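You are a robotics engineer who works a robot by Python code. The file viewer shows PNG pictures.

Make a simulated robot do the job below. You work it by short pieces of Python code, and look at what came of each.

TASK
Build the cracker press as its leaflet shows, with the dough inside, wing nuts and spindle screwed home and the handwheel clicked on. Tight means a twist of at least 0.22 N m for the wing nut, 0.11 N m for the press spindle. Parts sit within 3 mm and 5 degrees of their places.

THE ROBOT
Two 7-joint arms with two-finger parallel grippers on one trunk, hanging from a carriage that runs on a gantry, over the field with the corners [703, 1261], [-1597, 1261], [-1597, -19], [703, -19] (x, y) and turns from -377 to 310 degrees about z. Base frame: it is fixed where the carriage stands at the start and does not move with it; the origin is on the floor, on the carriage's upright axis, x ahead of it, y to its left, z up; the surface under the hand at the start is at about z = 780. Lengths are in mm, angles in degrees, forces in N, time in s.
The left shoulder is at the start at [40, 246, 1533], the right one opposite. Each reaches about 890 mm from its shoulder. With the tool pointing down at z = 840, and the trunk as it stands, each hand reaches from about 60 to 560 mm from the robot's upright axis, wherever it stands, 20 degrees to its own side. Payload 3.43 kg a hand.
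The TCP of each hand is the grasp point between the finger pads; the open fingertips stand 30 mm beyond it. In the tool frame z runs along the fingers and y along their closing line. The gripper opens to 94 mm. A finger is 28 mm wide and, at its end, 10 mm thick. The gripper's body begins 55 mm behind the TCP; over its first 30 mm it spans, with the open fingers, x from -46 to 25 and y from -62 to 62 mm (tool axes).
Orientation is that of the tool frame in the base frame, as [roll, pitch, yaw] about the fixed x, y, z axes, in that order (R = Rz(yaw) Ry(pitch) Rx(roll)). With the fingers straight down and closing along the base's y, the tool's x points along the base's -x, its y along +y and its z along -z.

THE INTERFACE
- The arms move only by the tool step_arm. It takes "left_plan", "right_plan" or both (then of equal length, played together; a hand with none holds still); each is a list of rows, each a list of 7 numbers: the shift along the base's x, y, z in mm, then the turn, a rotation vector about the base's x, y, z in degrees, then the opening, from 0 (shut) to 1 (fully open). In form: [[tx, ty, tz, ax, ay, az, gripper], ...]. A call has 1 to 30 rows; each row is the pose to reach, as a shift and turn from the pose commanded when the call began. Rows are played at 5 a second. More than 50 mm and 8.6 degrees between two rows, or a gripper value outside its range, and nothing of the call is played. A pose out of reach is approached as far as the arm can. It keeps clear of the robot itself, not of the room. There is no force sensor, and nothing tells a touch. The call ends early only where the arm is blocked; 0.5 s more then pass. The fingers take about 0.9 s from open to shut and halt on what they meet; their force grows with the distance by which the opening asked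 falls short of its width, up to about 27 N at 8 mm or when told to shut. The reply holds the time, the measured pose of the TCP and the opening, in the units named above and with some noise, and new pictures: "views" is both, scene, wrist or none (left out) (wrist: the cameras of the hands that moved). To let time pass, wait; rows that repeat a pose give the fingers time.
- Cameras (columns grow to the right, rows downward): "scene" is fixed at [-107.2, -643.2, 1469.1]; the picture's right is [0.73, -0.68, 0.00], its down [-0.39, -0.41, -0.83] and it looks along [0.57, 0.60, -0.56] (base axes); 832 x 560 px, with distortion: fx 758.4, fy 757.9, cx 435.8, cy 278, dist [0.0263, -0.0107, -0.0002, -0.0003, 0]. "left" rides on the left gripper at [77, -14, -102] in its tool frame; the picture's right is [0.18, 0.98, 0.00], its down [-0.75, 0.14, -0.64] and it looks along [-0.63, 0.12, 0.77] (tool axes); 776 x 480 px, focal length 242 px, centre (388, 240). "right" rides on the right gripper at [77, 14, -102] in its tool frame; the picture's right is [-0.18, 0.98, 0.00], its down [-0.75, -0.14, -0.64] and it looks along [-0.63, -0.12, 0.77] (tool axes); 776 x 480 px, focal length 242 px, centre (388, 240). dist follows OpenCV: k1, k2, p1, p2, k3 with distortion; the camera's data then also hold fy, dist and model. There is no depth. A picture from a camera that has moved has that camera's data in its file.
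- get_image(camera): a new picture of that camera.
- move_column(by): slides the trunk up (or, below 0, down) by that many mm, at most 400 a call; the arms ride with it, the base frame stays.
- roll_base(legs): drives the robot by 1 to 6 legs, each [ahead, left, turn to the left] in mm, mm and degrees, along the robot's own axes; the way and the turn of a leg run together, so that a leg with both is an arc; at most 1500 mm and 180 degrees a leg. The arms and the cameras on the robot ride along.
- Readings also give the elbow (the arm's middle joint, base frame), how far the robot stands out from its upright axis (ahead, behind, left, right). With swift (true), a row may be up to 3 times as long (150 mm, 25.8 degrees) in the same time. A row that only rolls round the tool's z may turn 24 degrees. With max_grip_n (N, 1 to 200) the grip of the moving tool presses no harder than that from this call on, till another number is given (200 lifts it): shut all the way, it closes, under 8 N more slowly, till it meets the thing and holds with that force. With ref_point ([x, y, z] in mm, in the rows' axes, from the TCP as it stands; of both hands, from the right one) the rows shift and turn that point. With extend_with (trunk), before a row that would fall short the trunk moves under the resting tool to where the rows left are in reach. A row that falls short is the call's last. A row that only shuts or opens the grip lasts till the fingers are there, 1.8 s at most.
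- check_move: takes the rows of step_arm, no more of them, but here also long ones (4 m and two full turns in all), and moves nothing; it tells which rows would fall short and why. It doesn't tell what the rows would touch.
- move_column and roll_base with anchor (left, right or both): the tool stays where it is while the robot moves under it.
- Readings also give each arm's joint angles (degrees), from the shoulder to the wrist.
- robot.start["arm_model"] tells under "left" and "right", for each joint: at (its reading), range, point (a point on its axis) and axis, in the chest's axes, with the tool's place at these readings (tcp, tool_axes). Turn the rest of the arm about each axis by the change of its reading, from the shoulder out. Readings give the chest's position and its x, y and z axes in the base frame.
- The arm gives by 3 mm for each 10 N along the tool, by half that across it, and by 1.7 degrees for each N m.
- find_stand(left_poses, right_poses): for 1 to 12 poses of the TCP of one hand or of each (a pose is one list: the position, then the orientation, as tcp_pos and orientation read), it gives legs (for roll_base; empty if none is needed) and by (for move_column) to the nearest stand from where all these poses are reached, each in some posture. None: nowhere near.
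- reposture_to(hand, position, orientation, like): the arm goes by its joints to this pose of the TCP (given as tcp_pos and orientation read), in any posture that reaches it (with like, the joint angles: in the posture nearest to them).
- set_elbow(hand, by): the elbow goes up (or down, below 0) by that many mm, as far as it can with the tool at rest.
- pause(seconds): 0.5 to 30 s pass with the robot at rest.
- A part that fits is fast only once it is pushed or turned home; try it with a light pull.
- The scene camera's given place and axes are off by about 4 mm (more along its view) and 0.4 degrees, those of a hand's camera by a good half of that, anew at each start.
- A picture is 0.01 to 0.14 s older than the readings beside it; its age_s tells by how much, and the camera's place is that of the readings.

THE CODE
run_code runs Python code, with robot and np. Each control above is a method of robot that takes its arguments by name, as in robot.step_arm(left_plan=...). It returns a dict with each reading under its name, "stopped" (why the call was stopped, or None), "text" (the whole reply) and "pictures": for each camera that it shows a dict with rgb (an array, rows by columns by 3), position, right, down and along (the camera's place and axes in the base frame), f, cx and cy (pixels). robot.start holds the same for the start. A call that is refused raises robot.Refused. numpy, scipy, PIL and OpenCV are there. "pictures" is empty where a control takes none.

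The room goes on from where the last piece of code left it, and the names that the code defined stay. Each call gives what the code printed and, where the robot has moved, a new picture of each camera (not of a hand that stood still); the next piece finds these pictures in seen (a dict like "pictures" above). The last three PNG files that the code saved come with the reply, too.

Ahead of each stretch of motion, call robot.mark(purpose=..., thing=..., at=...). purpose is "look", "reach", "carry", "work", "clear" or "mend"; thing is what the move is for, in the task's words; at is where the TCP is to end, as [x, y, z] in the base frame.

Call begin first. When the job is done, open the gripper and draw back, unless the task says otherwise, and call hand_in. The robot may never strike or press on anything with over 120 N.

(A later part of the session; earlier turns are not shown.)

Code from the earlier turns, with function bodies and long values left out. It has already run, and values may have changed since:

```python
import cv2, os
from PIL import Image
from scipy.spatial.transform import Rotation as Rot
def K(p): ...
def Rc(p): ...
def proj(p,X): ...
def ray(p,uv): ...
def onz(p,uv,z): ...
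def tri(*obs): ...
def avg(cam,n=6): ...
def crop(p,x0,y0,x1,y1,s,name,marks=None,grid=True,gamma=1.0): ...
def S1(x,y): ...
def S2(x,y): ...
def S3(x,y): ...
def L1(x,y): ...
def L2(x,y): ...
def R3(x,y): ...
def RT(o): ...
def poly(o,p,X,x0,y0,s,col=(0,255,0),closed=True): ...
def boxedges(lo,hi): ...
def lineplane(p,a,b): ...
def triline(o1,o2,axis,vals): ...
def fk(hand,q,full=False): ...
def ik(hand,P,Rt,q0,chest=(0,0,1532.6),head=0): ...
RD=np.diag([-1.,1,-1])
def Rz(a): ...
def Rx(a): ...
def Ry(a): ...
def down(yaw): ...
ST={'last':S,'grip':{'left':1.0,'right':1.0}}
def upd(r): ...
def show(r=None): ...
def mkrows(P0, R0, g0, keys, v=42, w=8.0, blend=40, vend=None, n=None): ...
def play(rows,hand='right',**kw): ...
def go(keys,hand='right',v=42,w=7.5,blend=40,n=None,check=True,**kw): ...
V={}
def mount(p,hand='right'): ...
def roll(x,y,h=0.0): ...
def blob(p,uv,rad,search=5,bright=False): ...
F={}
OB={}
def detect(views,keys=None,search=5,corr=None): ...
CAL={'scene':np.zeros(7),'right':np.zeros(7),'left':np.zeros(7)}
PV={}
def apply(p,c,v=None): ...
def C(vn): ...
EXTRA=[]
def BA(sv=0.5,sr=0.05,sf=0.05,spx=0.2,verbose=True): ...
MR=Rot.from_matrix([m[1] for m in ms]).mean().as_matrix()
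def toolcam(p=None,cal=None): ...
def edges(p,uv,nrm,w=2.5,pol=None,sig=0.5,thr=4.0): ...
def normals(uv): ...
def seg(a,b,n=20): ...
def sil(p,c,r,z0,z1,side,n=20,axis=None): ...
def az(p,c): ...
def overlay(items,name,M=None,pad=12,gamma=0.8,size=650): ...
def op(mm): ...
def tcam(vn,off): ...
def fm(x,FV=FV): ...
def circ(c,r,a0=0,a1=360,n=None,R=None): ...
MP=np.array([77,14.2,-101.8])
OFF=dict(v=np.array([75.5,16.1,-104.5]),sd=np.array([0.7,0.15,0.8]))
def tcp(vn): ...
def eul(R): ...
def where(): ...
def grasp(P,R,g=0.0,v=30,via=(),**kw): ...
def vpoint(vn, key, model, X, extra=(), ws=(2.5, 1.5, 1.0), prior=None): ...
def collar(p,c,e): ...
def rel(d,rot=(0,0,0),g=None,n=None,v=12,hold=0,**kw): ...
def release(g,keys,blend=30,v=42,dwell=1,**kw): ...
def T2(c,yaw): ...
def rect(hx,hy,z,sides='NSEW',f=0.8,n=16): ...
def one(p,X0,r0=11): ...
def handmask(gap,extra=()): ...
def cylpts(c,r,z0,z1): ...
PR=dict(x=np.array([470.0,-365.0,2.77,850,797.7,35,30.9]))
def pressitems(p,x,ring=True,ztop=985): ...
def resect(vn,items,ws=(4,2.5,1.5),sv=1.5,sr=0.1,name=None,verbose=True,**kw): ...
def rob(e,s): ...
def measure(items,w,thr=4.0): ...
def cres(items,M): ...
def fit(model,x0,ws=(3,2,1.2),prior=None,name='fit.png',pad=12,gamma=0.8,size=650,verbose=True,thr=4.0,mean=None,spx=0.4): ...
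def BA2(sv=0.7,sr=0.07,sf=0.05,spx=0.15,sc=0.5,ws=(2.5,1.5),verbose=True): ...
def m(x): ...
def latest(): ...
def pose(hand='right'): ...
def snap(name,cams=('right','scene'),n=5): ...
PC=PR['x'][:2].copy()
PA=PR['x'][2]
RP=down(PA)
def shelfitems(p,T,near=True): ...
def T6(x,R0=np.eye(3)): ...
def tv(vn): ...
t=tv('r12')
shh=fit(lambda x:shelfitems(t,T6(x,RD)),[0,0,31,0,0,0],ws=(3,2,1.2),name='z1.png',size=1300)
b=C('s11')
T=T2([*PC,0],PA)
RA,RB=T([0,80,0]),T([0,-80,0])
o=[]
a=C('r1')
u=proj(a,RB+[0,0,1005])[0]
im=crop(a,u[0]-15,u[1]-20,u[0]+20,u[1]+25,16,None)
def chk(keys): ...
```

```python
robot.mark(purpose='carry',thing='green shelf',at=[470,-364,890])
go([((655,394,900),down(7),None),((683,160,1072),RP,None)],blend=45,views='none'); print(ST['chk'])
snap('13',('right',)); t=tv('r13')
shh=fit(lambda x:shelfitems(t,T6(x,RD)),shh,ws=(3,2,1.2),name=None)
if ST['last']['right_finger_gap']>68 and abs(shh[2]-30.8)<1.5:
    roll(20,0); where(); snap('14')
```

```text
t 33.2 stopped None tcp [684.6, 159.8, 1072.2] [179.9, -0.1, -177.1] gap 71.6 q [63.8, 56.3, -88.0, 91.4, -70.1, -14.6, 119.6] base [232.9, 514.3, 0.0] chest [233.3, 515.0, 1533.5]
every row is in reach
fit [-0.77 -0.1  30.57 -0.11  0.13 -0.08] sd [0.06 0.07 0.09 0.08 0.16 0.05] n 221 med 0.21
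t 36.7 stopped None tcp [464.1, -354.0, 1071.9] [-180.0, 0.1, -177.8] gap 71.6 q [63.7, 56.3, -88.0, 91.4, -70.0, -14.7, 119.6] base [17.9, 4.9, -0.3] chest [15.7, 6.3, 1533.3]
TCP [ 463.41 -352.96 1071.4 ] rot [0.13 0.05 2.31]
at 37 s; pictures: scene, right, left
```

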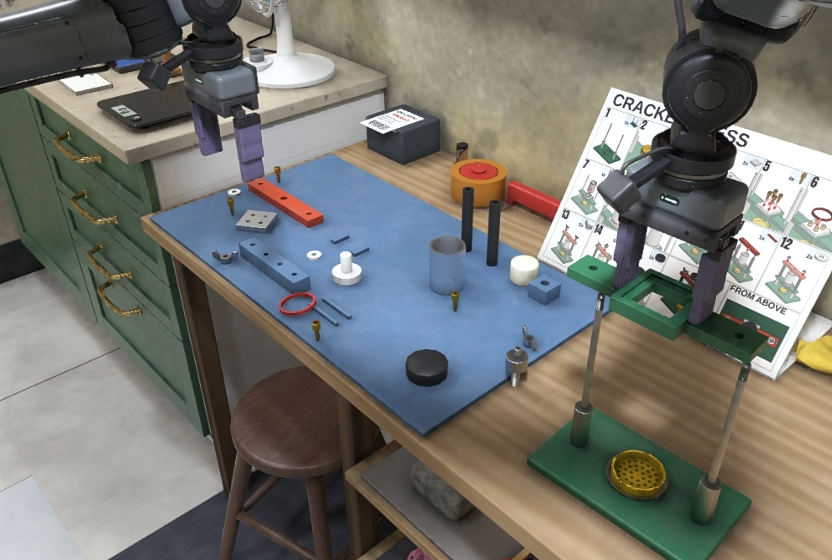

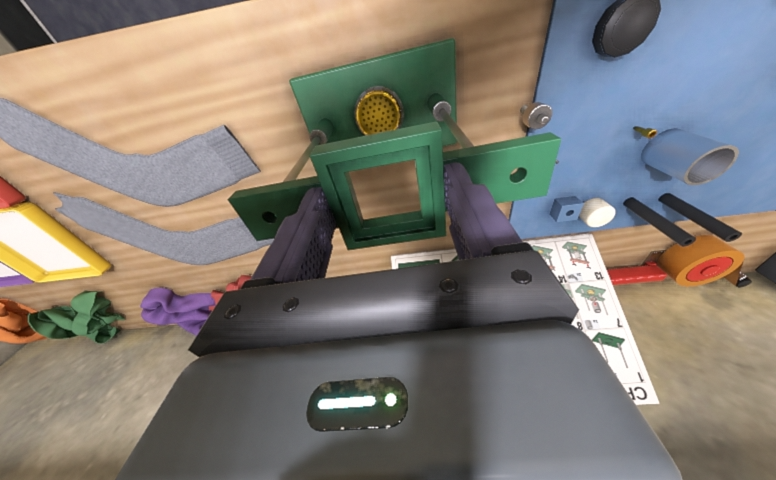

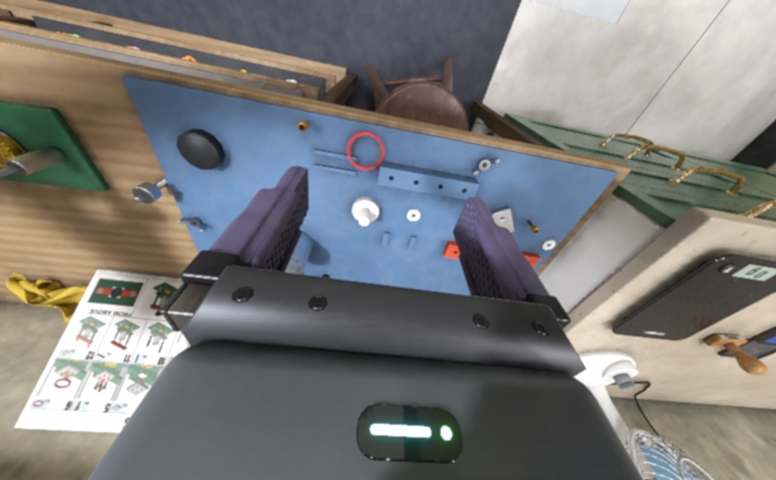

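```python
print(ST['last']['right_elbow'])
def viewpose(vn,pv):
    p=apply(V[vn],CAL['right'],pv); t=toolcam(); R=Rc(p).T@Rc(t); return p,p['position']-R@t['position'],R
def boxpts(lo,hi): return np.array([[x,y,z] for x in (lo[0],hi[0]) for y in (lo[1],hi[1]) for z in (lo[2],hi[2])],float)
def scenemask(sn,P,R,gap,extra=()):
    p=C(sn); M=np.zeros((560,832),np.uint8); g=gap/2
    parts=[boxpts([-25,-53,-105],[25,53,-54]),boxpts([65,-5,-135],[105,35,-90]),cylpts([0,0],45,-240,-100)]
    for s_ in (-1,1): parts+=[boxpts([-14,s_*g,0],[14,s_*(g+10),30]),boxpts([-17,s_*g,-55],[15,s_*(g+16),6])]
    for X in [P+X@R.T for X in parts]+list(extra): cv2.fillConvexPoly(M,cv2.convexHull(np.round(proj(p,X)).astype(np.int32)),1)
    V[sn]['mask']=cv2.dilate(M,np.ones((4,4),np.uint8))>0
def shelfscene(p,T):
    out=[]
    for sy in (-1,1):
        out+=[(p,T(circ([0,80*sy,0],4.55,n=20))),(p,T(seg([17.9,sy*50,0],[17.9,sy*96,0]))),(p,T(seg([-17.9,sy*50,-10],[-17.9,sy*96,-10])))]
    out+=[(p,T(seg([-14,99.8,0],[14,99.8,0],12))),(p,T(seg([-14,-99.8,-10],[14,-99.8,-10],12))),(p,T(seg([-35.8,-30,-10],[-35.8,30,-10])))]
    return out
SHM=[boxpts([-19,-101,30],[19,101,42]),boxpts([-37,-37,26],[37,37,42])]
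def joint(name,x0,handitems,sceneitems,worlditems,held,out='z1.png',ws=(3,2,1.2),pri=(3,3,3,2,2,2),size=690):
    rn,sn='r'+name,'s'+name; gap=V[rn]['read']['right_finger_gap']
    m0=handmask(gap); m1=handmask(gap,held); P,R=tcp(rn); scenemask(sn,P,R,gap); b=C(sn)
    def m(x):
        p,P,R=viewpose(rn,x[:6]); Th=T6(x[6:12],RD); T=lambda X:P+Th(X)@R.T
        p['mask']=m1; p2=dict(p); p2['mask']=m0
        return worlditems(p)+handitems(p2,T)+(sceneitems(b,T) if sceneitems else [])
    x=fit(m,np.r_[PV.get(rn,np.zeros(6)),x0],mean=np.r_[np.zeros(6),x0],prior=[.6]*3+[.06]*3+list(pri),ws=ws,name=out,size=size)
    PV[rn]=x[:6]; P,R=tcp(rn); Pw=P+R@x[6:9]; Rw=R@Rot.from_rotvec(x[9:12],degrees=True).as_matrix()@RD
    print('TCP',P,eul(R),'| part',Pw,Rot.from_matrix(Rw).as_rotvec(degrees=True)); return x[6:12],Pw,Rw
shh,Pw,Rw=joint('14',shh,shelfitems,shelfscene,lambda p:pressitems(p,PR['x'],False),SHM)
print(PC,PA)
```

```text
[246.3, -506.2, 1439.6]
fit [-0.18  0.14 -0.62 -0.01 -0.06  0.06 -1.08 -0.16 30.71 -0.16 -1.17 -0.24] sd [0.23 0.2  0.12 0.04 0.05 0.04 0.06 0.06 0.09 0.06 0.15 0.04] n 447 med 0.24
TCP [ 463.36 -352.75 1070.87] [ 0.12 -0.01  2.37] | part [ 464.45 -352.81 1040.15] [ 0.31 -1.17  2.61]
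[ 470.22 -364.29] 2.811411038157568
at 37 s; pictures: z1.png
```

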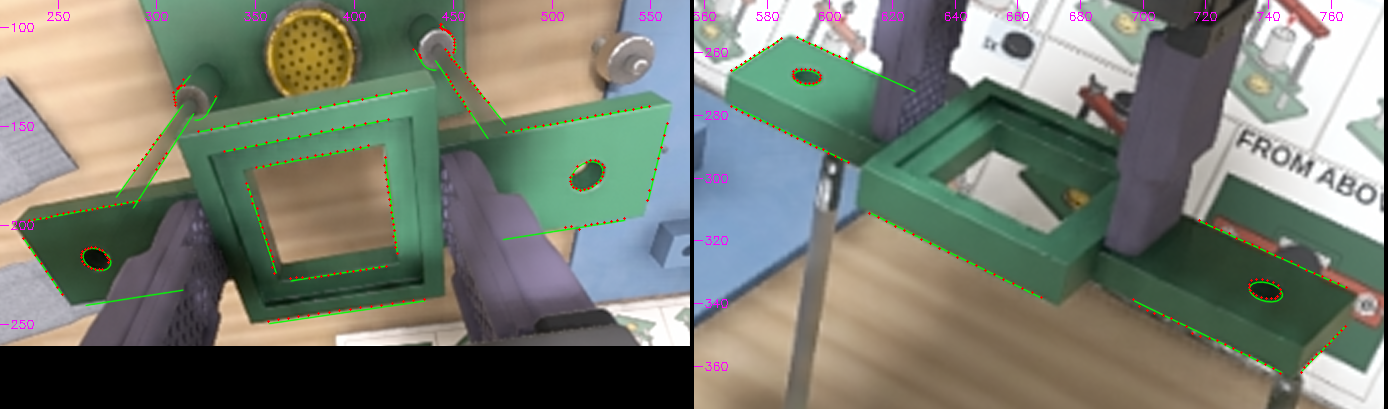

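```python
t=tv('r14'); s1_=fit(lambda x:shelfitems(t,T6(x,RD)),[-0.7,0,30.6,0,0,0],ws=(2,1.2),name=None)
b=C('s14')
s2_=fit(lambda x:shelfscene(b,T6(np.r_[x[:3],0.2,0,x[3]])),[464.4,-352.8,1040.2,2.5],ws=(2,1.2),name='z1.png',size=1300)
s2_=fit(lambda x:shelfscene(b,T6(np.r_[x[:2],1040.2,0.2,0,x[2]])),[464.4,-352.8,2.5],ws=(2,1.2),name=None)
P,R=tcp('r14'); print(P+R@s1_[:3])
```

```text
fit [-0.78 -0.3  30.52 -0.32  0.08 -0.27] sd [0.06 0.08 0.09 0.09 0.15 0.05] n 217 med 0.19
fit [ 462.35 -353.7  1041.6     2.79] sd [0.56 0.26 0.42 0.08] n 150 med 0.30
fit [ 464.14 -352.85    2.86] sd [0.1  0.1  0.08] n 153 med 0.35
[ 464.16 -352.96 1040.34]
at 37 s; pictures: z1.png
```

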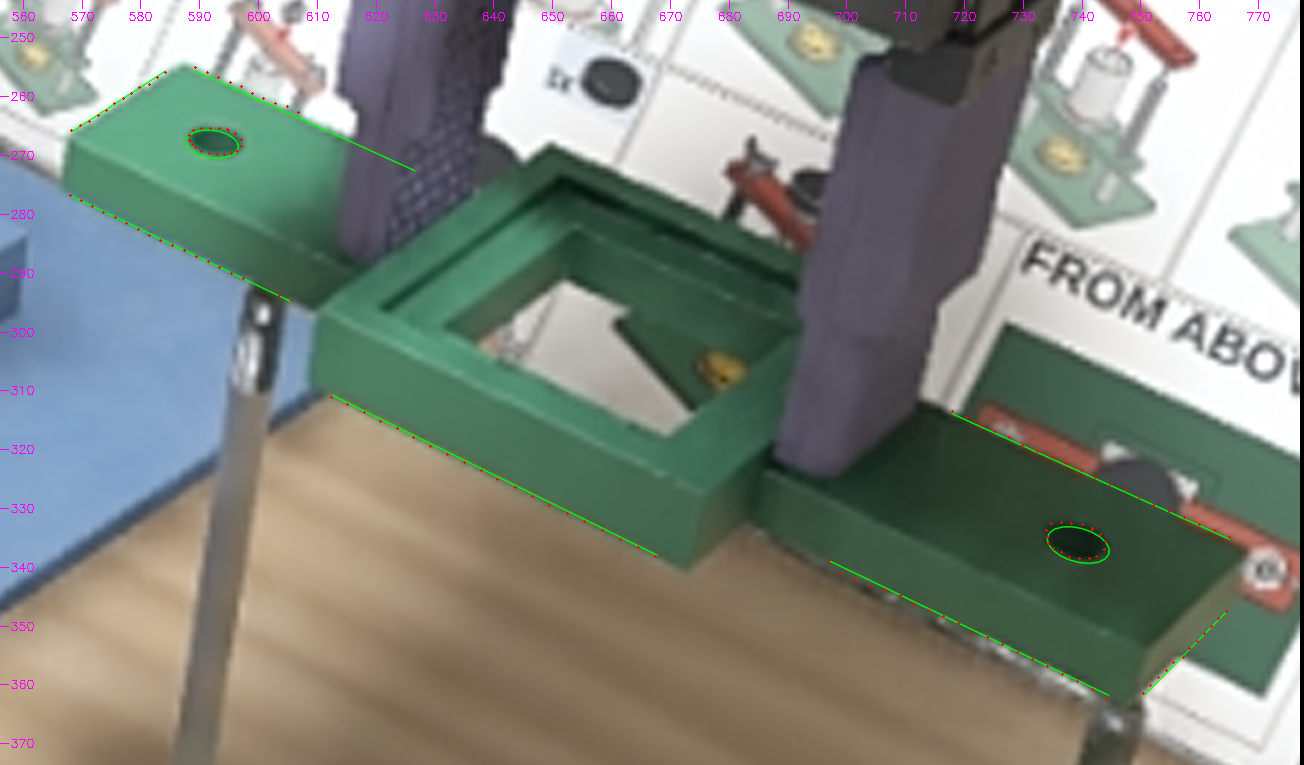

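```python
rel((6.0,-11.4,-15),(0,0,0.15),n=3)
snap('15')
shh=s1_
shh,Pw,Rw=joint('15',shh,shelfitems,shelfscene,lambda p:pressitems(p,PR['x'],False),SHM,pri=(1,1,1,.2,.2,.3))
crop(V['s15'],550,250,790,400,5.5,'z2.png')
```

```text
t 37.6 stopped None tcp [469.1, -366.0, 1056.0] [179.9, 0.1, -177.8] gap 71.6 q [62.6, 55.6, -88.4, 87.4, -67.8, -14.0, 116.2] base [17.7, 4.6, -0.3] chest [15.5, 6.1, 1533.3]
TCP [ 469.37 -364.79 1056.79] rot [0.08 0.07 2.28]
fit [-0.34  0.25 -1.44  0.04 -0.07  0.02 -0.95 -0.14 30.74 -0.18 -0.24 -0.25] sd [0.22 0.19 0.12 0.04 0.05 0.04 0.05 0.06 0.09 0.06 0.12 0.04] n 462 med 0.28
TCP [ 469.17 -364.45 1055.44] [ 0.11 -0.    2.3 ] | part [ 470.13 -364.5  1024.7 ] [ 0.3  -0.23  2.55]
at 38 s; pictures: scene, right, z1.png, z2.png
```

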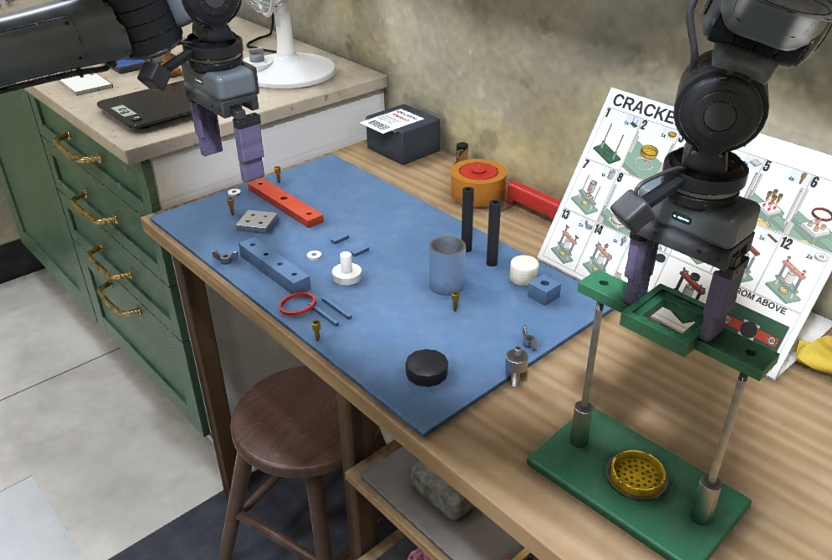

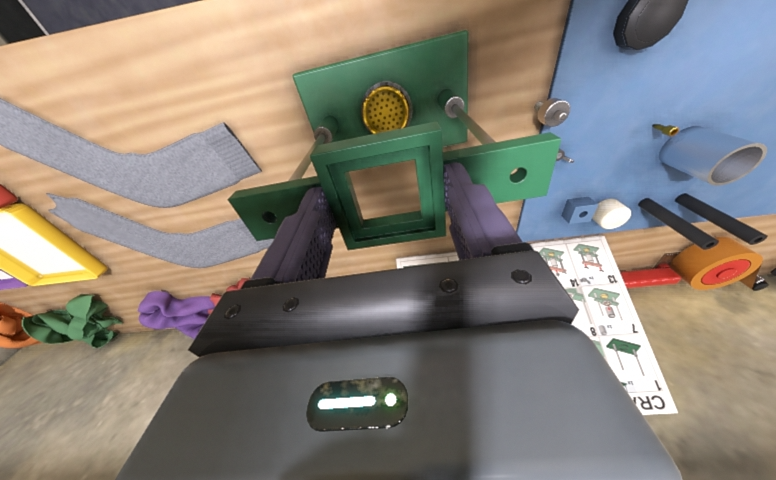

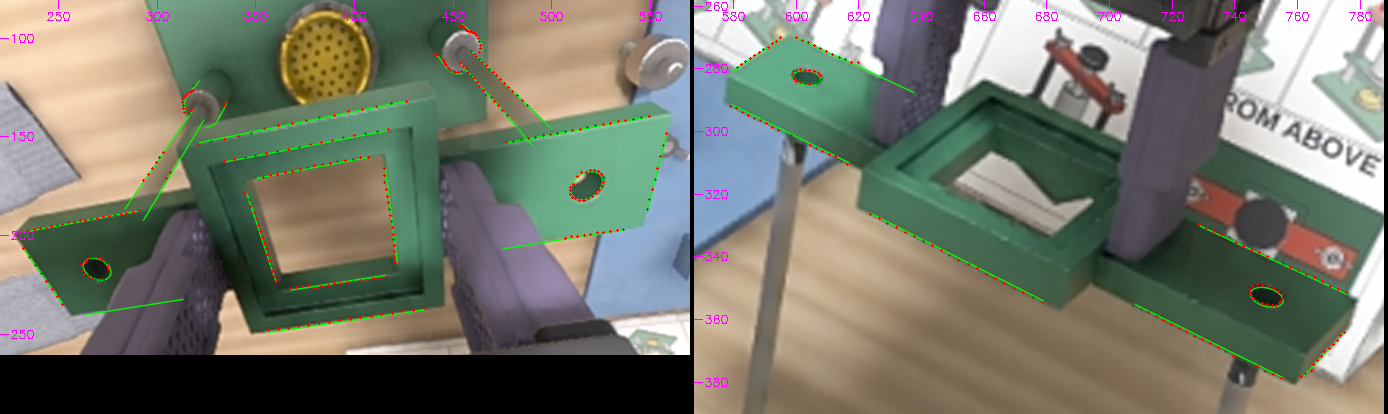

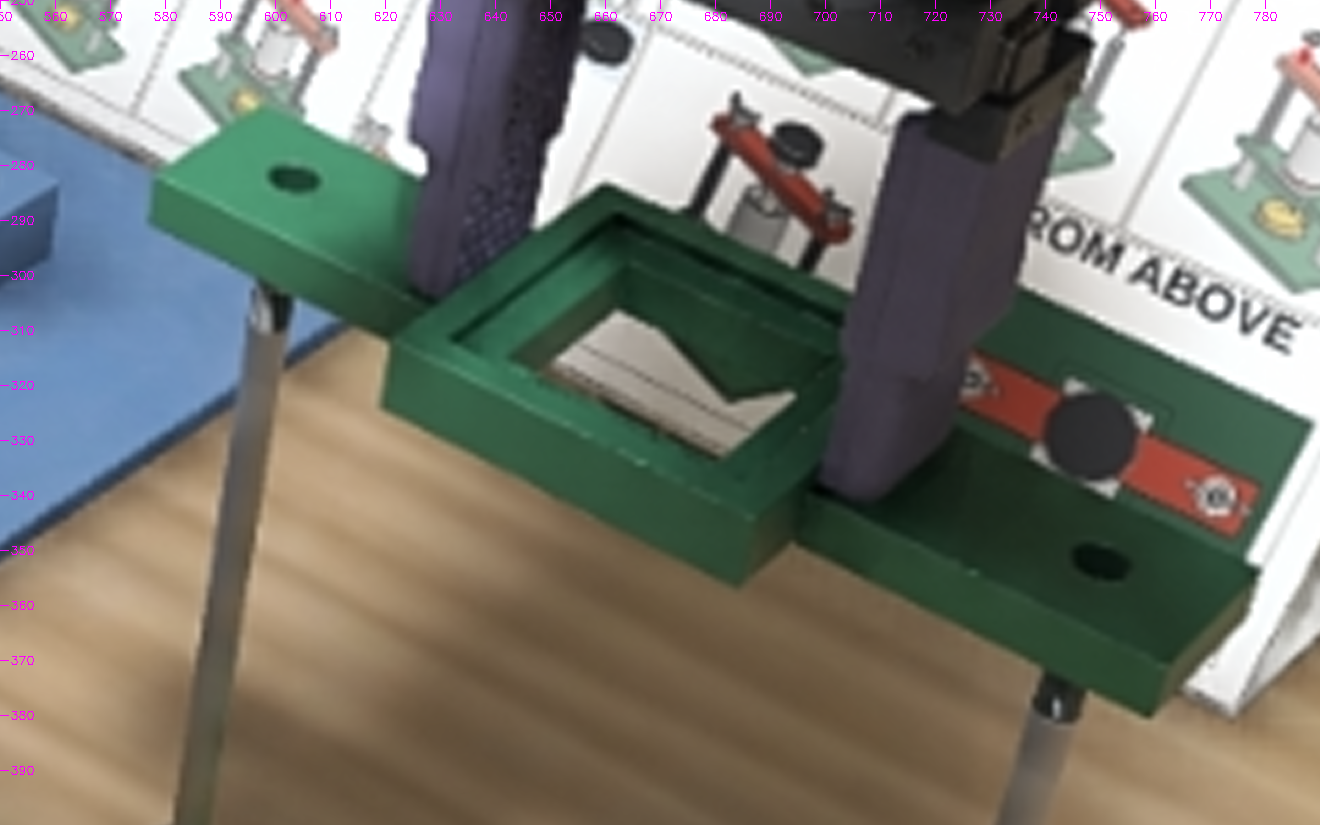

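```python
rel((0.1,0.2,-16),(0,0,0.22),n=6)
snap('16')
t=tv('r16'); s1_=fit(lambda x:shelfitems(t,T6(x,RD)),shh,ws=(2,1.2),name=None)
crop(V['r16'],220,110,580,280,3.8,'z1.png')
```

```text
t 39.1 stopped None tcp [469.5, -366.0, 1040.7] [179.9, 0.1, -177.7] gap 71.6 q [61.2, 54.5, -88.8, 85.4, -66.0, -14.3, 115.0] base [17.8, 4.6, -0.3] chest [15.5, 6.1, 1533.3]
TCP [ 468.51 -363.91 1039.98] rot [0.05 0.   2.37]
fit [-0.92 -0.19 30.71 -0.27  0.14 -0.27] sd [0.06 0.07 0.1  0.08 0.16 0.05] n 217 med 0.22
at 39 s; pictures: scene, right, z1.png
```

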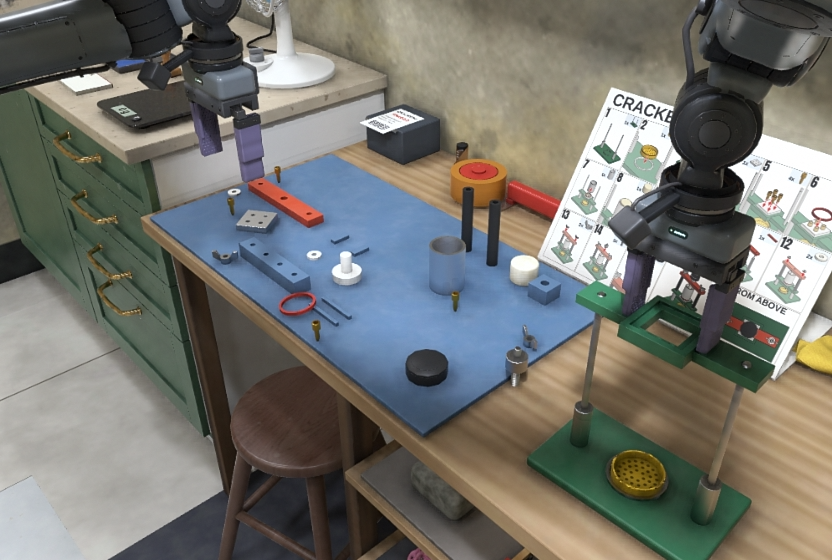

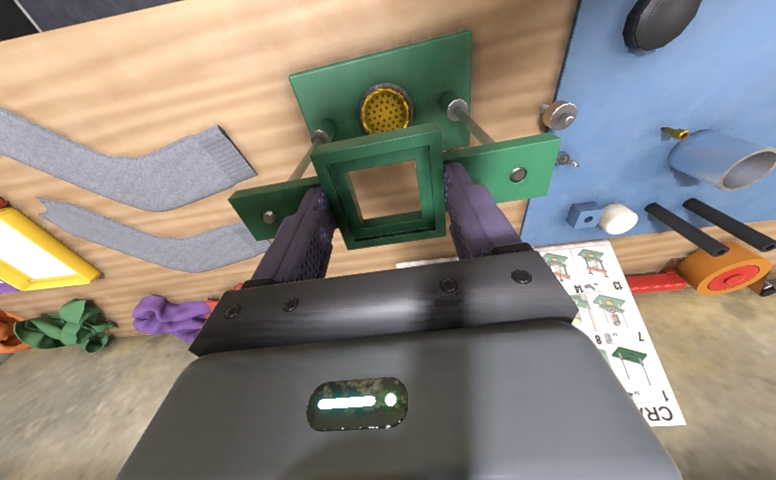

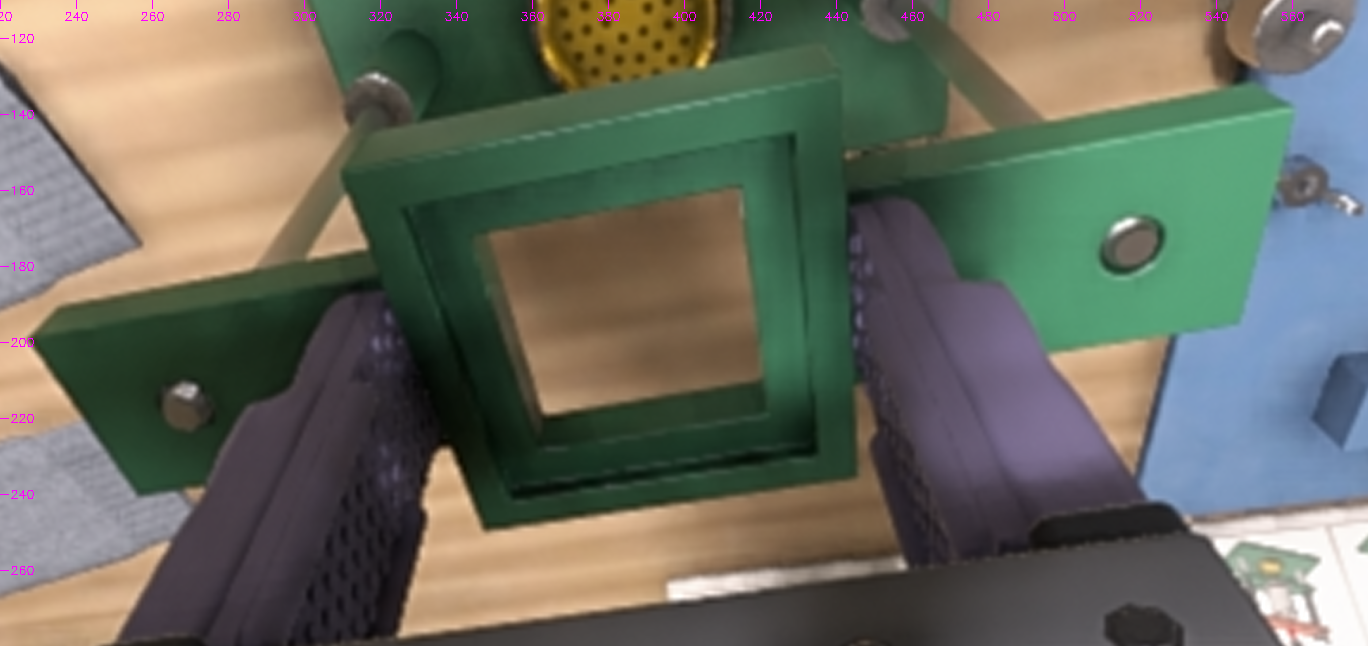

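```python
rel((0,0,-150.6),v=17)
snap('17')
t=tv('r17'); s1_=fit(lambda x:shelfitems(t,T6(x,RD)),shh,ws=(2,1.2),name=None)
shh,Pw,Rw=joint('17',s1_,shelfitems,shelfscene,lambda p:[i for k,i in enumerate(pressitems(p,PR['x'],False,ztop=940)) if k%6>=4],SHM,pri=(1,1,1,.2,.2,.3))
```

```text
t 41.7 stopped None tcp [468.8, -364.6, 892.4] [-179.5, 0.0, -177.7] gap 71.6 q [50.0, 39.0, -93.9, 56.9, -48.4, -10.2, 102.6] base [17.7, 4.6, -0.3] chest [16.2, 4.8, 1533.5]
TCP [ 469.85 -363.78  891.51] rot [-0.45 -0.01  2.38]
fit [-0.84  0.11 30.93 -0.43  0.57  0.11] sd [0.06 0.07 0.09 0.08 0.15 0.05] n 211 med 0.24
fit [-0.63  0.   -0.41  0.04 -0.   -0.01 -0.8   0.17 30.94 -0.4   0.42  0.06] sd [0.09 0.16 0.17 0.05 0.05 0.04 0.06 0.05 0.09 0.06 0.12 0.05] n 387 med 0.26
TCP [ 469.23 -363.72  891.09] [-0.41 -0.01  2.37] | part [ 470.03 -363.74  860.15] [-0.01  0.42  2.31]
at 42 s; pictures: scene, right, z1.png
```

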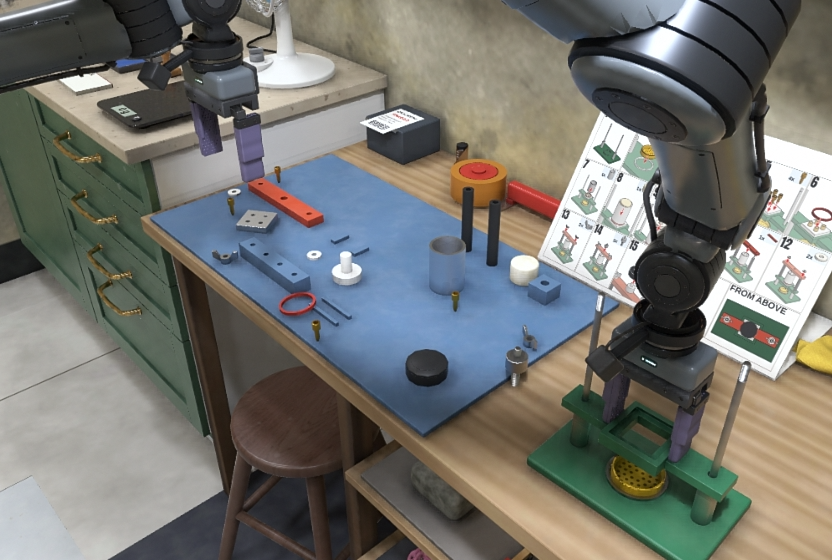

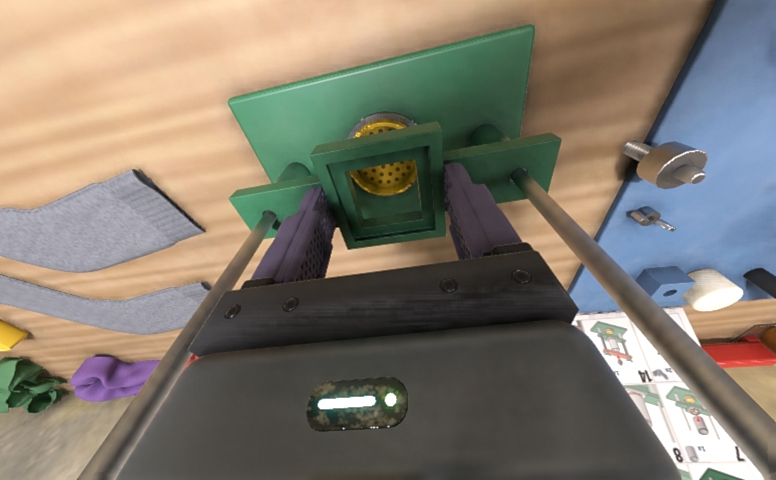

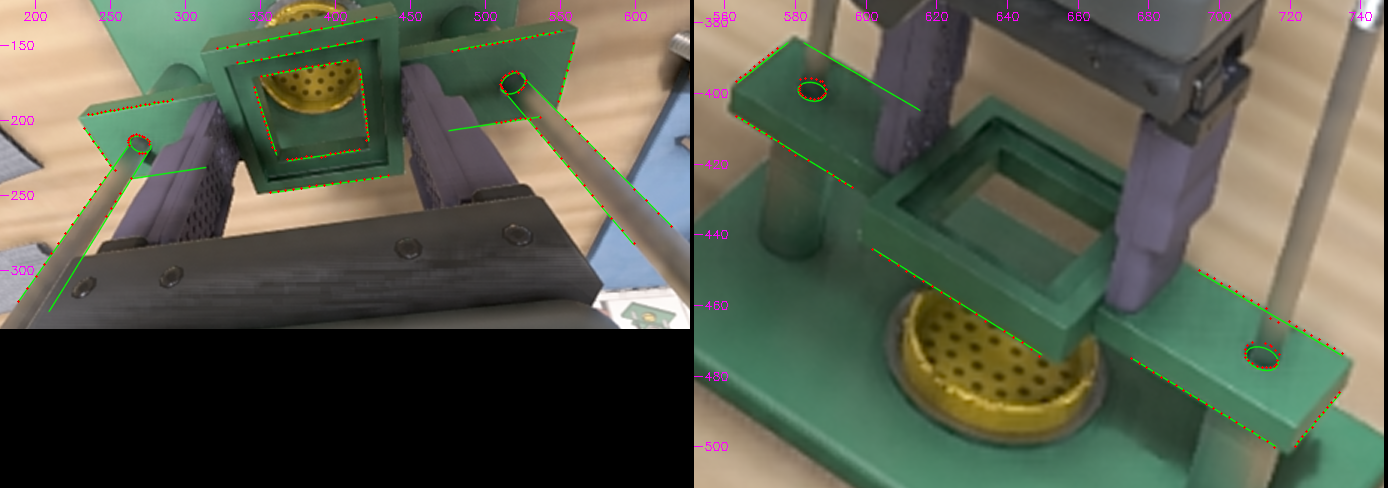

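```python
robot.mark(purpose='clear',thing='green shelf',at=[385,-366,930])
release(op(80),[((469.5,-364,915),RP,None),((380,-368,930),RP,None),((385,-230,935),down(-15),op(75)),((420,-150,935),down(-35),op(70))],blend=[12,35,40])
snap('18'); print(ST['last']['right_elbow'])
a,b,c=C('r2'),C('s18'),C('r5')
dc=np.mean([F['die%d'%i]['X'] for i in (1,2,3,4)],0); print(dc)
def dieitems(p,T,h=28.5,holes=True,th=10):
    out=[]; cam=p['position']; o=T([0,0,0])
    for k,(nx,ny) in zip('FNLR',[(1,0),(-1,0),(0,1),(0,-1)]):
        n=T([nx,ny,0])-o; vis=(cam-T([nx*h,ny*h,0]))@n>0
        out.append((p,T(rect(h,h,-th if vis else 0,k)[0])))
    if holes: out+=[(p,T(circ([12*i,12*j,0],4.0,n=20))) for i in(-1,1) for j in(-1,1)]
    return out
die=fit(lambda x:dieitems(a,T2(x[:3],x[3]),x[4])+dieitems(b,T2(x[:3],x[3]),x[4]),[*dc,36.3,28.5],ws=(2,1.2),name='z1.png')
NZ={}
for k,o in {'n1':[('s18',S1(1019,945)),('l0',L1(937,80))],'n2':[('s18',S2(412,677)),('l0',L1(701,722)),('r0',R3(855,102))],'n3':[('s18',S1(550,267)),('r2',(290+468/6,40+650/6))],'n4':[('s18',S1(809,94)),('r2',(290+755/6,40+1078/6)),('r11',(618.5,56.5))]}.items():
    NZ[k],e=tri(*[(C(v),np.array(u)) for v,u in o]); print(k,NZ[k],e)
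```

```text
t 45.5 stopped None tcp [420.0, -152.1, 934.7] [179.6, 0.0, 145.2] gap 69.4 q [44.5, 29.1, -82.6, 78.4, -62.8, -33.9, 162.5] base [17.8, 4.6, -0.3] chest [15.6, 5.4, 1532.5]
TCP [ 420.06 -152.02  935.22] rot [  0.43  -0.16 -34.75]
[277.3, -380.0, 1312.7]
[466.7  439.41 800.03]
fit [466.72 439.04 800.52  35.77  27.97] sd [0.09 0.09 0.11 0.26 0.09] n 283 med 0.15
n1 [350.65  94.47 821.25] [array([-0.1,  0. ]), array([-0.1,  0.1])]
n2 [545.44  12.95 820.35] [array([-0.2,  0.1]), array([-0. ,  0.5]), array([-0.1, -0.3])]
n3 [452.62 499.92 821.11] [array([-0.2,  0.1]), array([-0. ,  0.2])]
n4 [587.   553.6  820.99] [array([-0.4,  0.2]), array([-0.1,  0.3]), array([-0.3,  0.5])]
at 46 s; pictures: scene, right, z1.png
```

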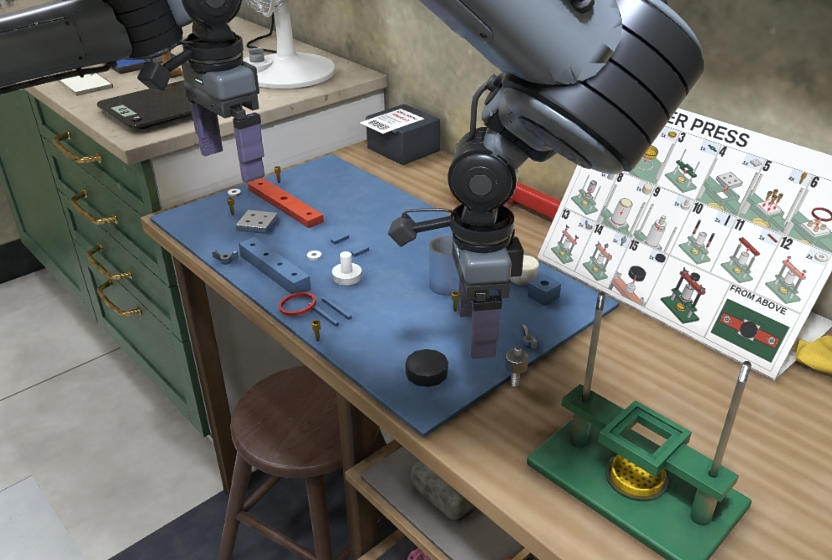

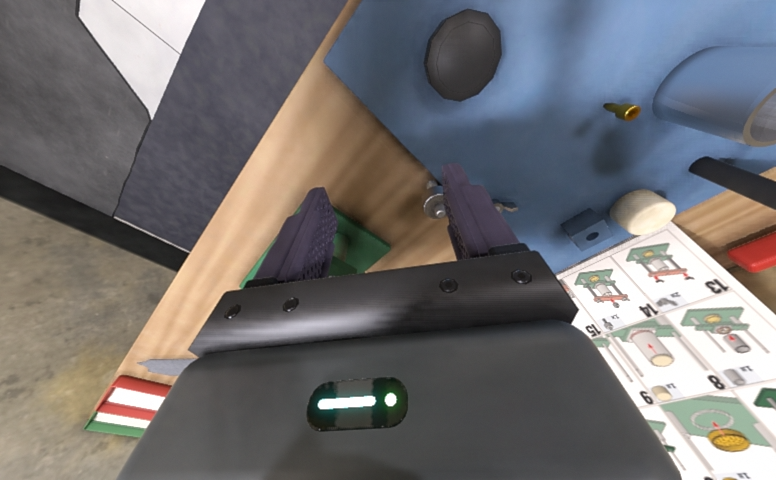

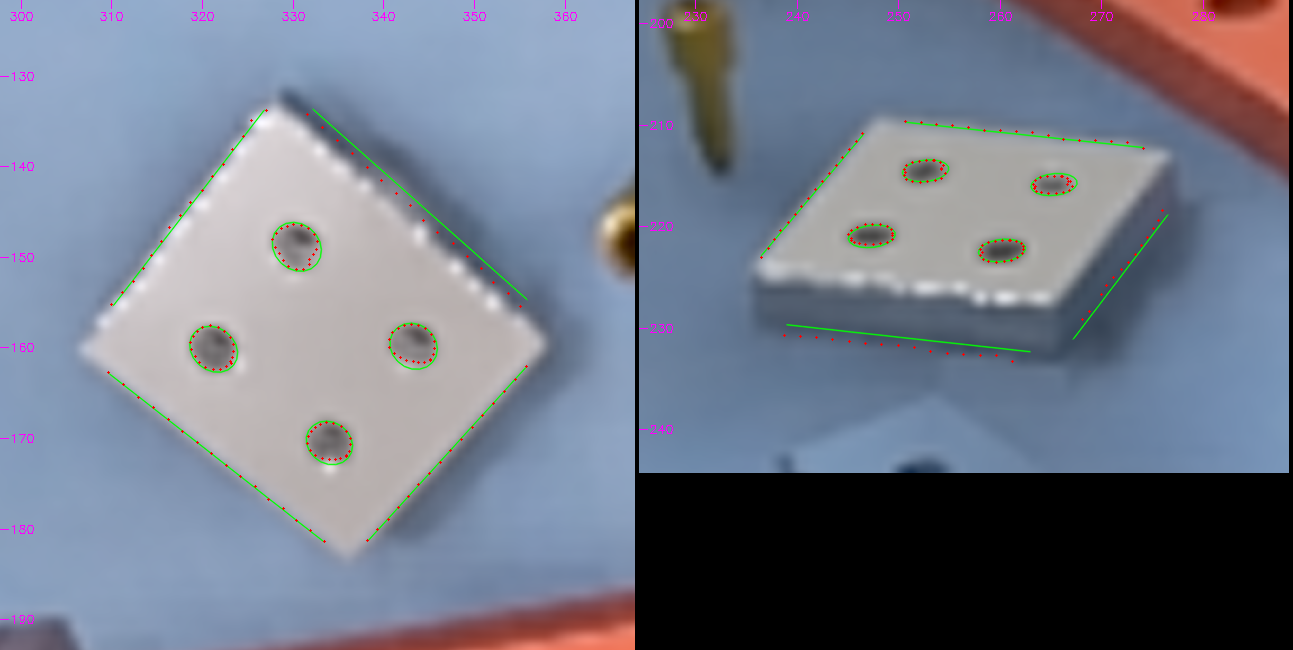

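```python
robot.mark(purpose='reach',thing='die plate',at=[467,439,825])
roll(55,590); where(); snap('19')
a=C('r19')
die=fit(lambda x:dieitems(a,T2(x[:3],x[3]),28),[466.7,439,800.2,35.8],ws=(3,2,1.2),name='z1.png')
print(chk([((466.7,439,860),down(-54.2)),((466.7,439,824),down(-54.2))]))
```

```text
t 48.9 stopped None tcp [458.2, 425.9, 936.1] [179.6, 0.0, 144.9] gap 69.4 q [44.5, 29.0, -82.6, 78.4, -62.8, -33.9, 162.6] base [53.7, 585.9, -0.4] chest [55.0, 586.8, 1531.7]
TCP [459.29 427.65 936.08] rot [  0.54  -0.1  -35.11]
fit [468.84 439.37 799.67  35.73] sd [0.19 0.14 0.63 0.24] n 144 med 0.32
every row is in reach
at 49 s; pictures: scene, right, left, z1.png
```

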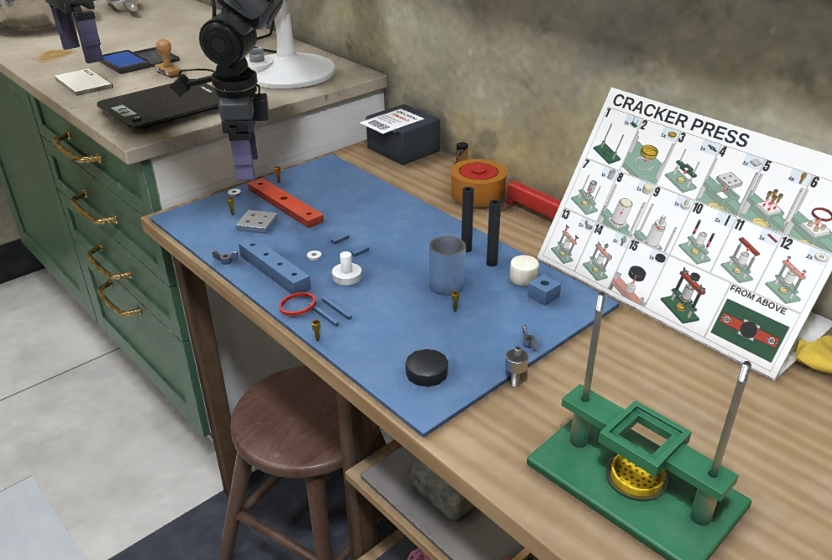

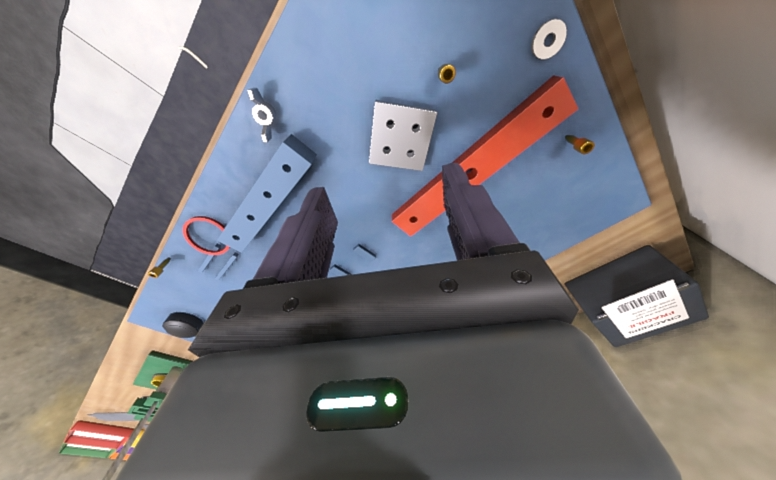

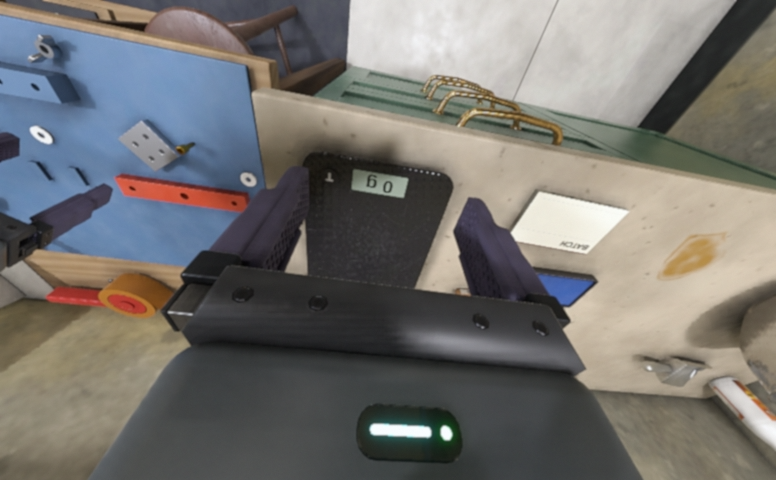

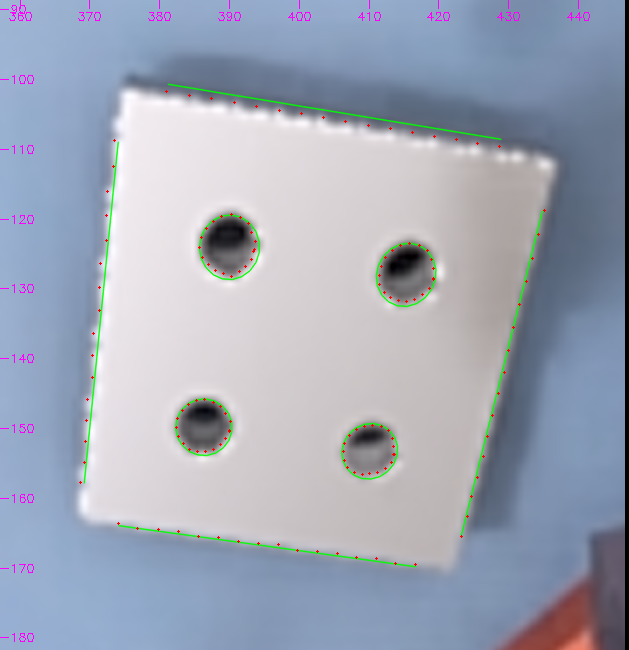

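```python
detect(['r19'],keys=['rack1','rack2','rack3','rack4','bar1','bar3','w2','nut1'],search=5)
def dieitems(p,T,h=28,holes=True,th=10,sides='FNLR'):
    out=[]; cam=p['position']; o=T([0,0,0])
    for k,(nx,ny) in zip('FNLR',[(1,0),(-1,0),(0,1),(0,-1)]):
        if k not in sides: continue
        n=T([nx,ny,0])-o; vis=(cam-T([nx*h,ny*h,0]))@n>0
        out.append((p,T(rect(h-(.3 if vis else 0),h-(.3 if vis else 0),0,k)[0])))
    if holes: out+=[(p,T(circ([12*i,12*j,0],3.65,n=20))) for i in(-1,1) for j in(-1,1)]
    return out
die=fit(lambda x:dieitems(a,T2(x[:3],x[3])),die,ws=(2,1.2),name=None)
Tq=T2(die[:3],die[3])
for k in ['die1','die2','die3','die4']:
    cs=[Tq([12*i,12*j,0]) for i in(-1,1) for j in(-1,1)]; cbest=min(cs,key=lambda c:np.linalg.norm(c-F[k]['X'])); OB[('r19',k)]=proj(a,cbest)[0]
EXTRA[:]=[lambda cal,pv,X:(MP+MR.T@cal['right'][:3]-OFF['v'])/OFF['sd']]
s=BA2(ws=(1.5,))
```

```text
fit [467.92 440.06 802.31  35.71] sd [0.13 0.1  0.44 0.17] n 144 med 0.14
cost 143.62102088990196 1356 169 press [ 470.54 -364.58    2.8   848.95  797.31   34.96   30.78] sd [0.64 0.34 0.05 0.75 0.82 0.18 0.12] cam [  75.36   15.76 -104.41]
scene [-2.04  0.17 -1.34  0.33  0.02 -0.43 -0.  ] sd [0.95 1.29 0.86 0.06 0.04 0.05 0.05]
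right [ 1.83  2.7  -1.15 -0.16  0.07  0.18 -0.  ] sd [0.18 0.61 0.64 0.04 0.04 0.04 0.05]
left [ 1.69 -1.42  1.36  0.12  0.07 -0.29 -0.  ] sd [0.68 0.98 0.87 0.11 0.06 0.06 0.05]
l0 14 0.05 0 - [ 0.12  0.04 -0.35 -0.02  0.01  0.01]
l1 7 0.09 0 - [-0.02 -0.02 -0.1   0.02  0.01  0.06]
l2 4 0.05 0 - [-0.17  0.18  0.21 -0.02 -0.01 -0.04]
r0 1 0.06 109 0.22 [-0.35  0.23 -0.8  -0.01  0.04 -0.01]
r1 4 0.06 116 0.21 [ 0.61  1.04 -0.21  0.08  0.01 -0.  ]
r10 1 0.01 123 0.27 [ 0.05  0.58  0.7   0.   -0.07 -0.03]
r11 2 0.02 0 - [ 0.95 -0.63  0.26 -0.03 -0.04 -0.01]
r19 12 0.05 0 - [-0.78 -0.35 -1.22 -0.08  0.07  0.01]
r2 15 0.09 0 - [-0.79  0.58  1.17 -0.   -0.01  0.  ]
r3 5 0.03 0 - [ 0.48  0.14  0.19  0.01 -0.03 -0.01]
r5 5 0.04 0 - [ 0.1  -0.22  0.17 -0.01 -0.03 -0.  ]
r6 0 - 95 0.22 [-0.    0.69 -0.48  0.03  0.03  0.02]
r7 0 - 134 0.17 [ 0.52 -0.54  0.07  0.05 -0.   -0.01]
r8 0 - 123 0.22 [-0.39 -0.5   0.19  0.    0.04  0.02]
r9 0 - 111 0.20 [-0.27 -1.24  0.19  0.01  0.03  0.01]
s2 15 0.09 188 0.14
at 49 s; pictures: det.png
```

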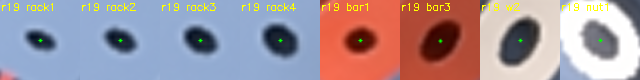

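```python
a=C('r19'); die=fit(lambda x:dieitems(a,T2(x[:3],x[3])),[467,439.3,800.3,35.7],ws=(2,1.2),name=None,prior=[5,5,.3,3])
RG=down(die[3]-90)
go([((die[0],die[1],858),RG,op(66))],views='none'); print(ST['chk']); snap('20'); where()
a=C('r20'); die=fit(lambda x:dieitems(a,T2(x[:3],x[3])),die,ws=(3,2,1.2),name='z1.png')
```

```text
fit [467.27 438.95 800.47  35.73] sd [0.09 0.07 0.25 0.17] n 144 med 0.14
t 50.2 stopped None tcp [466.0, 438.8, 858.5] [-179.8, 0.0, 126.0] gap 66.7 q [31.7, 18.8, -65.9, 57.7, -52.2, -41.4, 155.2] base [53.7, 586.2, -0.4] chest [55.0, 587.3, 1531.6]
every row is in reach
TCP [466.41 440.17 857.07] rot [ -0.03   0.15 -53.92]
fit [467.31 439.29 800.25  35.91] sd [0.06 0.1  0.23 0.14] n 143 med 0.17
at 50 s; pictures: scene, right, z1.png
```

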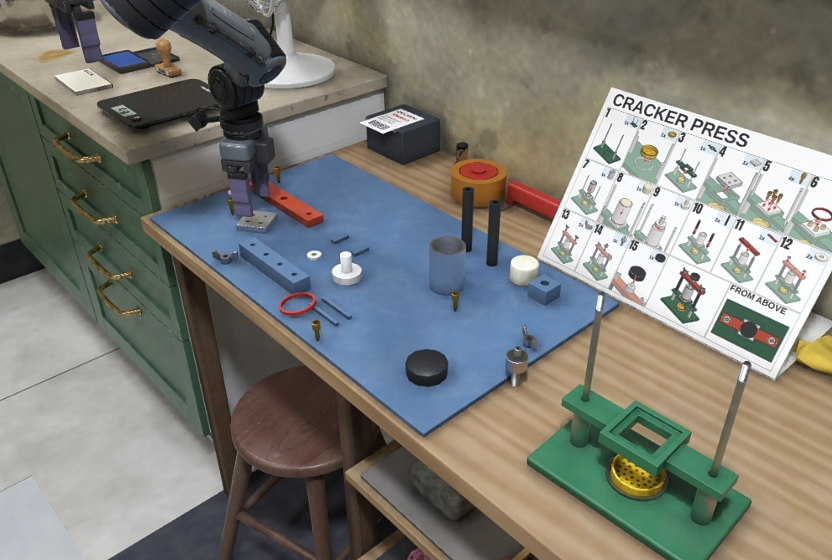

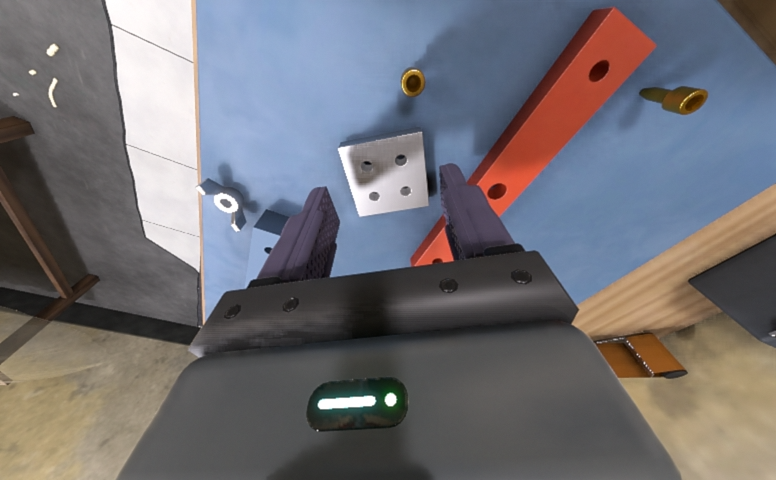

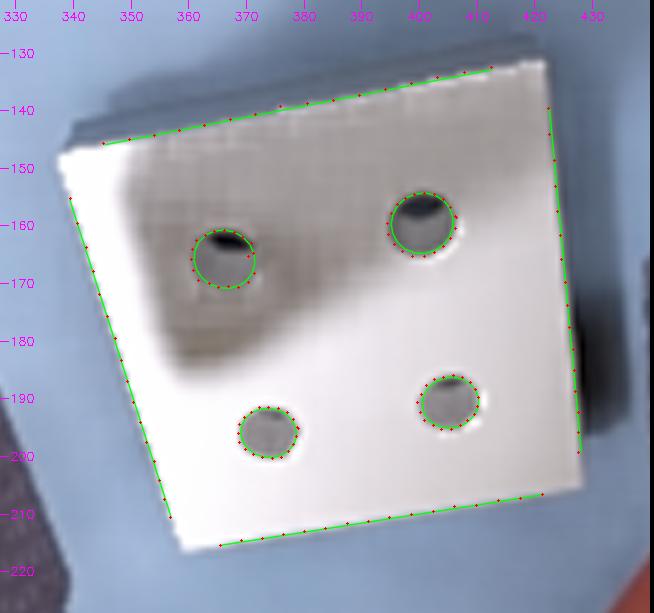

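```python
RG=down(die[3]-90)
grasp((die[0],die[1],die[2]+24.8),RG,views='none'); snap('21',('right',))
t=tv('r21'); dh=fit(lambda x:dieitems(t,T6(x,RD)),[0,0,24.8,0,0,0],ws=(3,2,1.2),name='z1.png')
if abs(ST['last']['right_finger_gap']-55)<2.5 and abs(dh[2]-24.8)<1.2:
    robot.mark(purpose='carry',thing='die plate',at=[470,-364,895])
    bx,by,_=ST['last']['robot x, y, heading']
    go([((die[0],die[1],880),RG,None),((bx+360,by-200,935),RP,None)],views='none'); print(ST['chk'])
    roll(25,0); where(); snap('22')
```

```text
t 52.2 stopped None tcp [466.1, 440.0, 826.6] [-179.9, 0.0, 125.5] gap 55.8 q [31.6, 14.9, -67.4, 48.2, -46.0, -37.7, 149.4] base [53.7, 586.3, -0.4] chest [54.4, 587.5, 1531.7]
TCP [467.48 440.3  825.88] rot [  0.05   0.08 -54.5 ]
fit [-0.56  0.04 25.08  0.41 -0.29 -0.16] sd [0.23 0.08 0.43 0.49 0.37 0.23] n 114 med 0.25
t 54.7 stopped None tcp [414.3, 384.3, 937.7] [-179.9, 0.2, -177.1] gap 55.8 q [34.4, 37.6, -72.8, 88.1, -63.9, -40.2, 120.4] base [53.7, 586.3, -0.4] chest [54.4, 587.5, 1531.8]
every row is in reach
t 57.9 stopped None tcp [383.4, -213.8, 936.3] [-179.9, 0.3, -177.2] gap 55.8 q [34.4, 37.6, -72.8, 88.1, -63.8, -40.2, 120.4] base [25.7, -10.6, -0.7] chest [23.1, -10.4, 1532.7]
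TCP [ 382.85 -212.99  936.55] rot [-0.15 -0.24  2.94]
at 58 s; pictures: scene, right, left, z1.png
```

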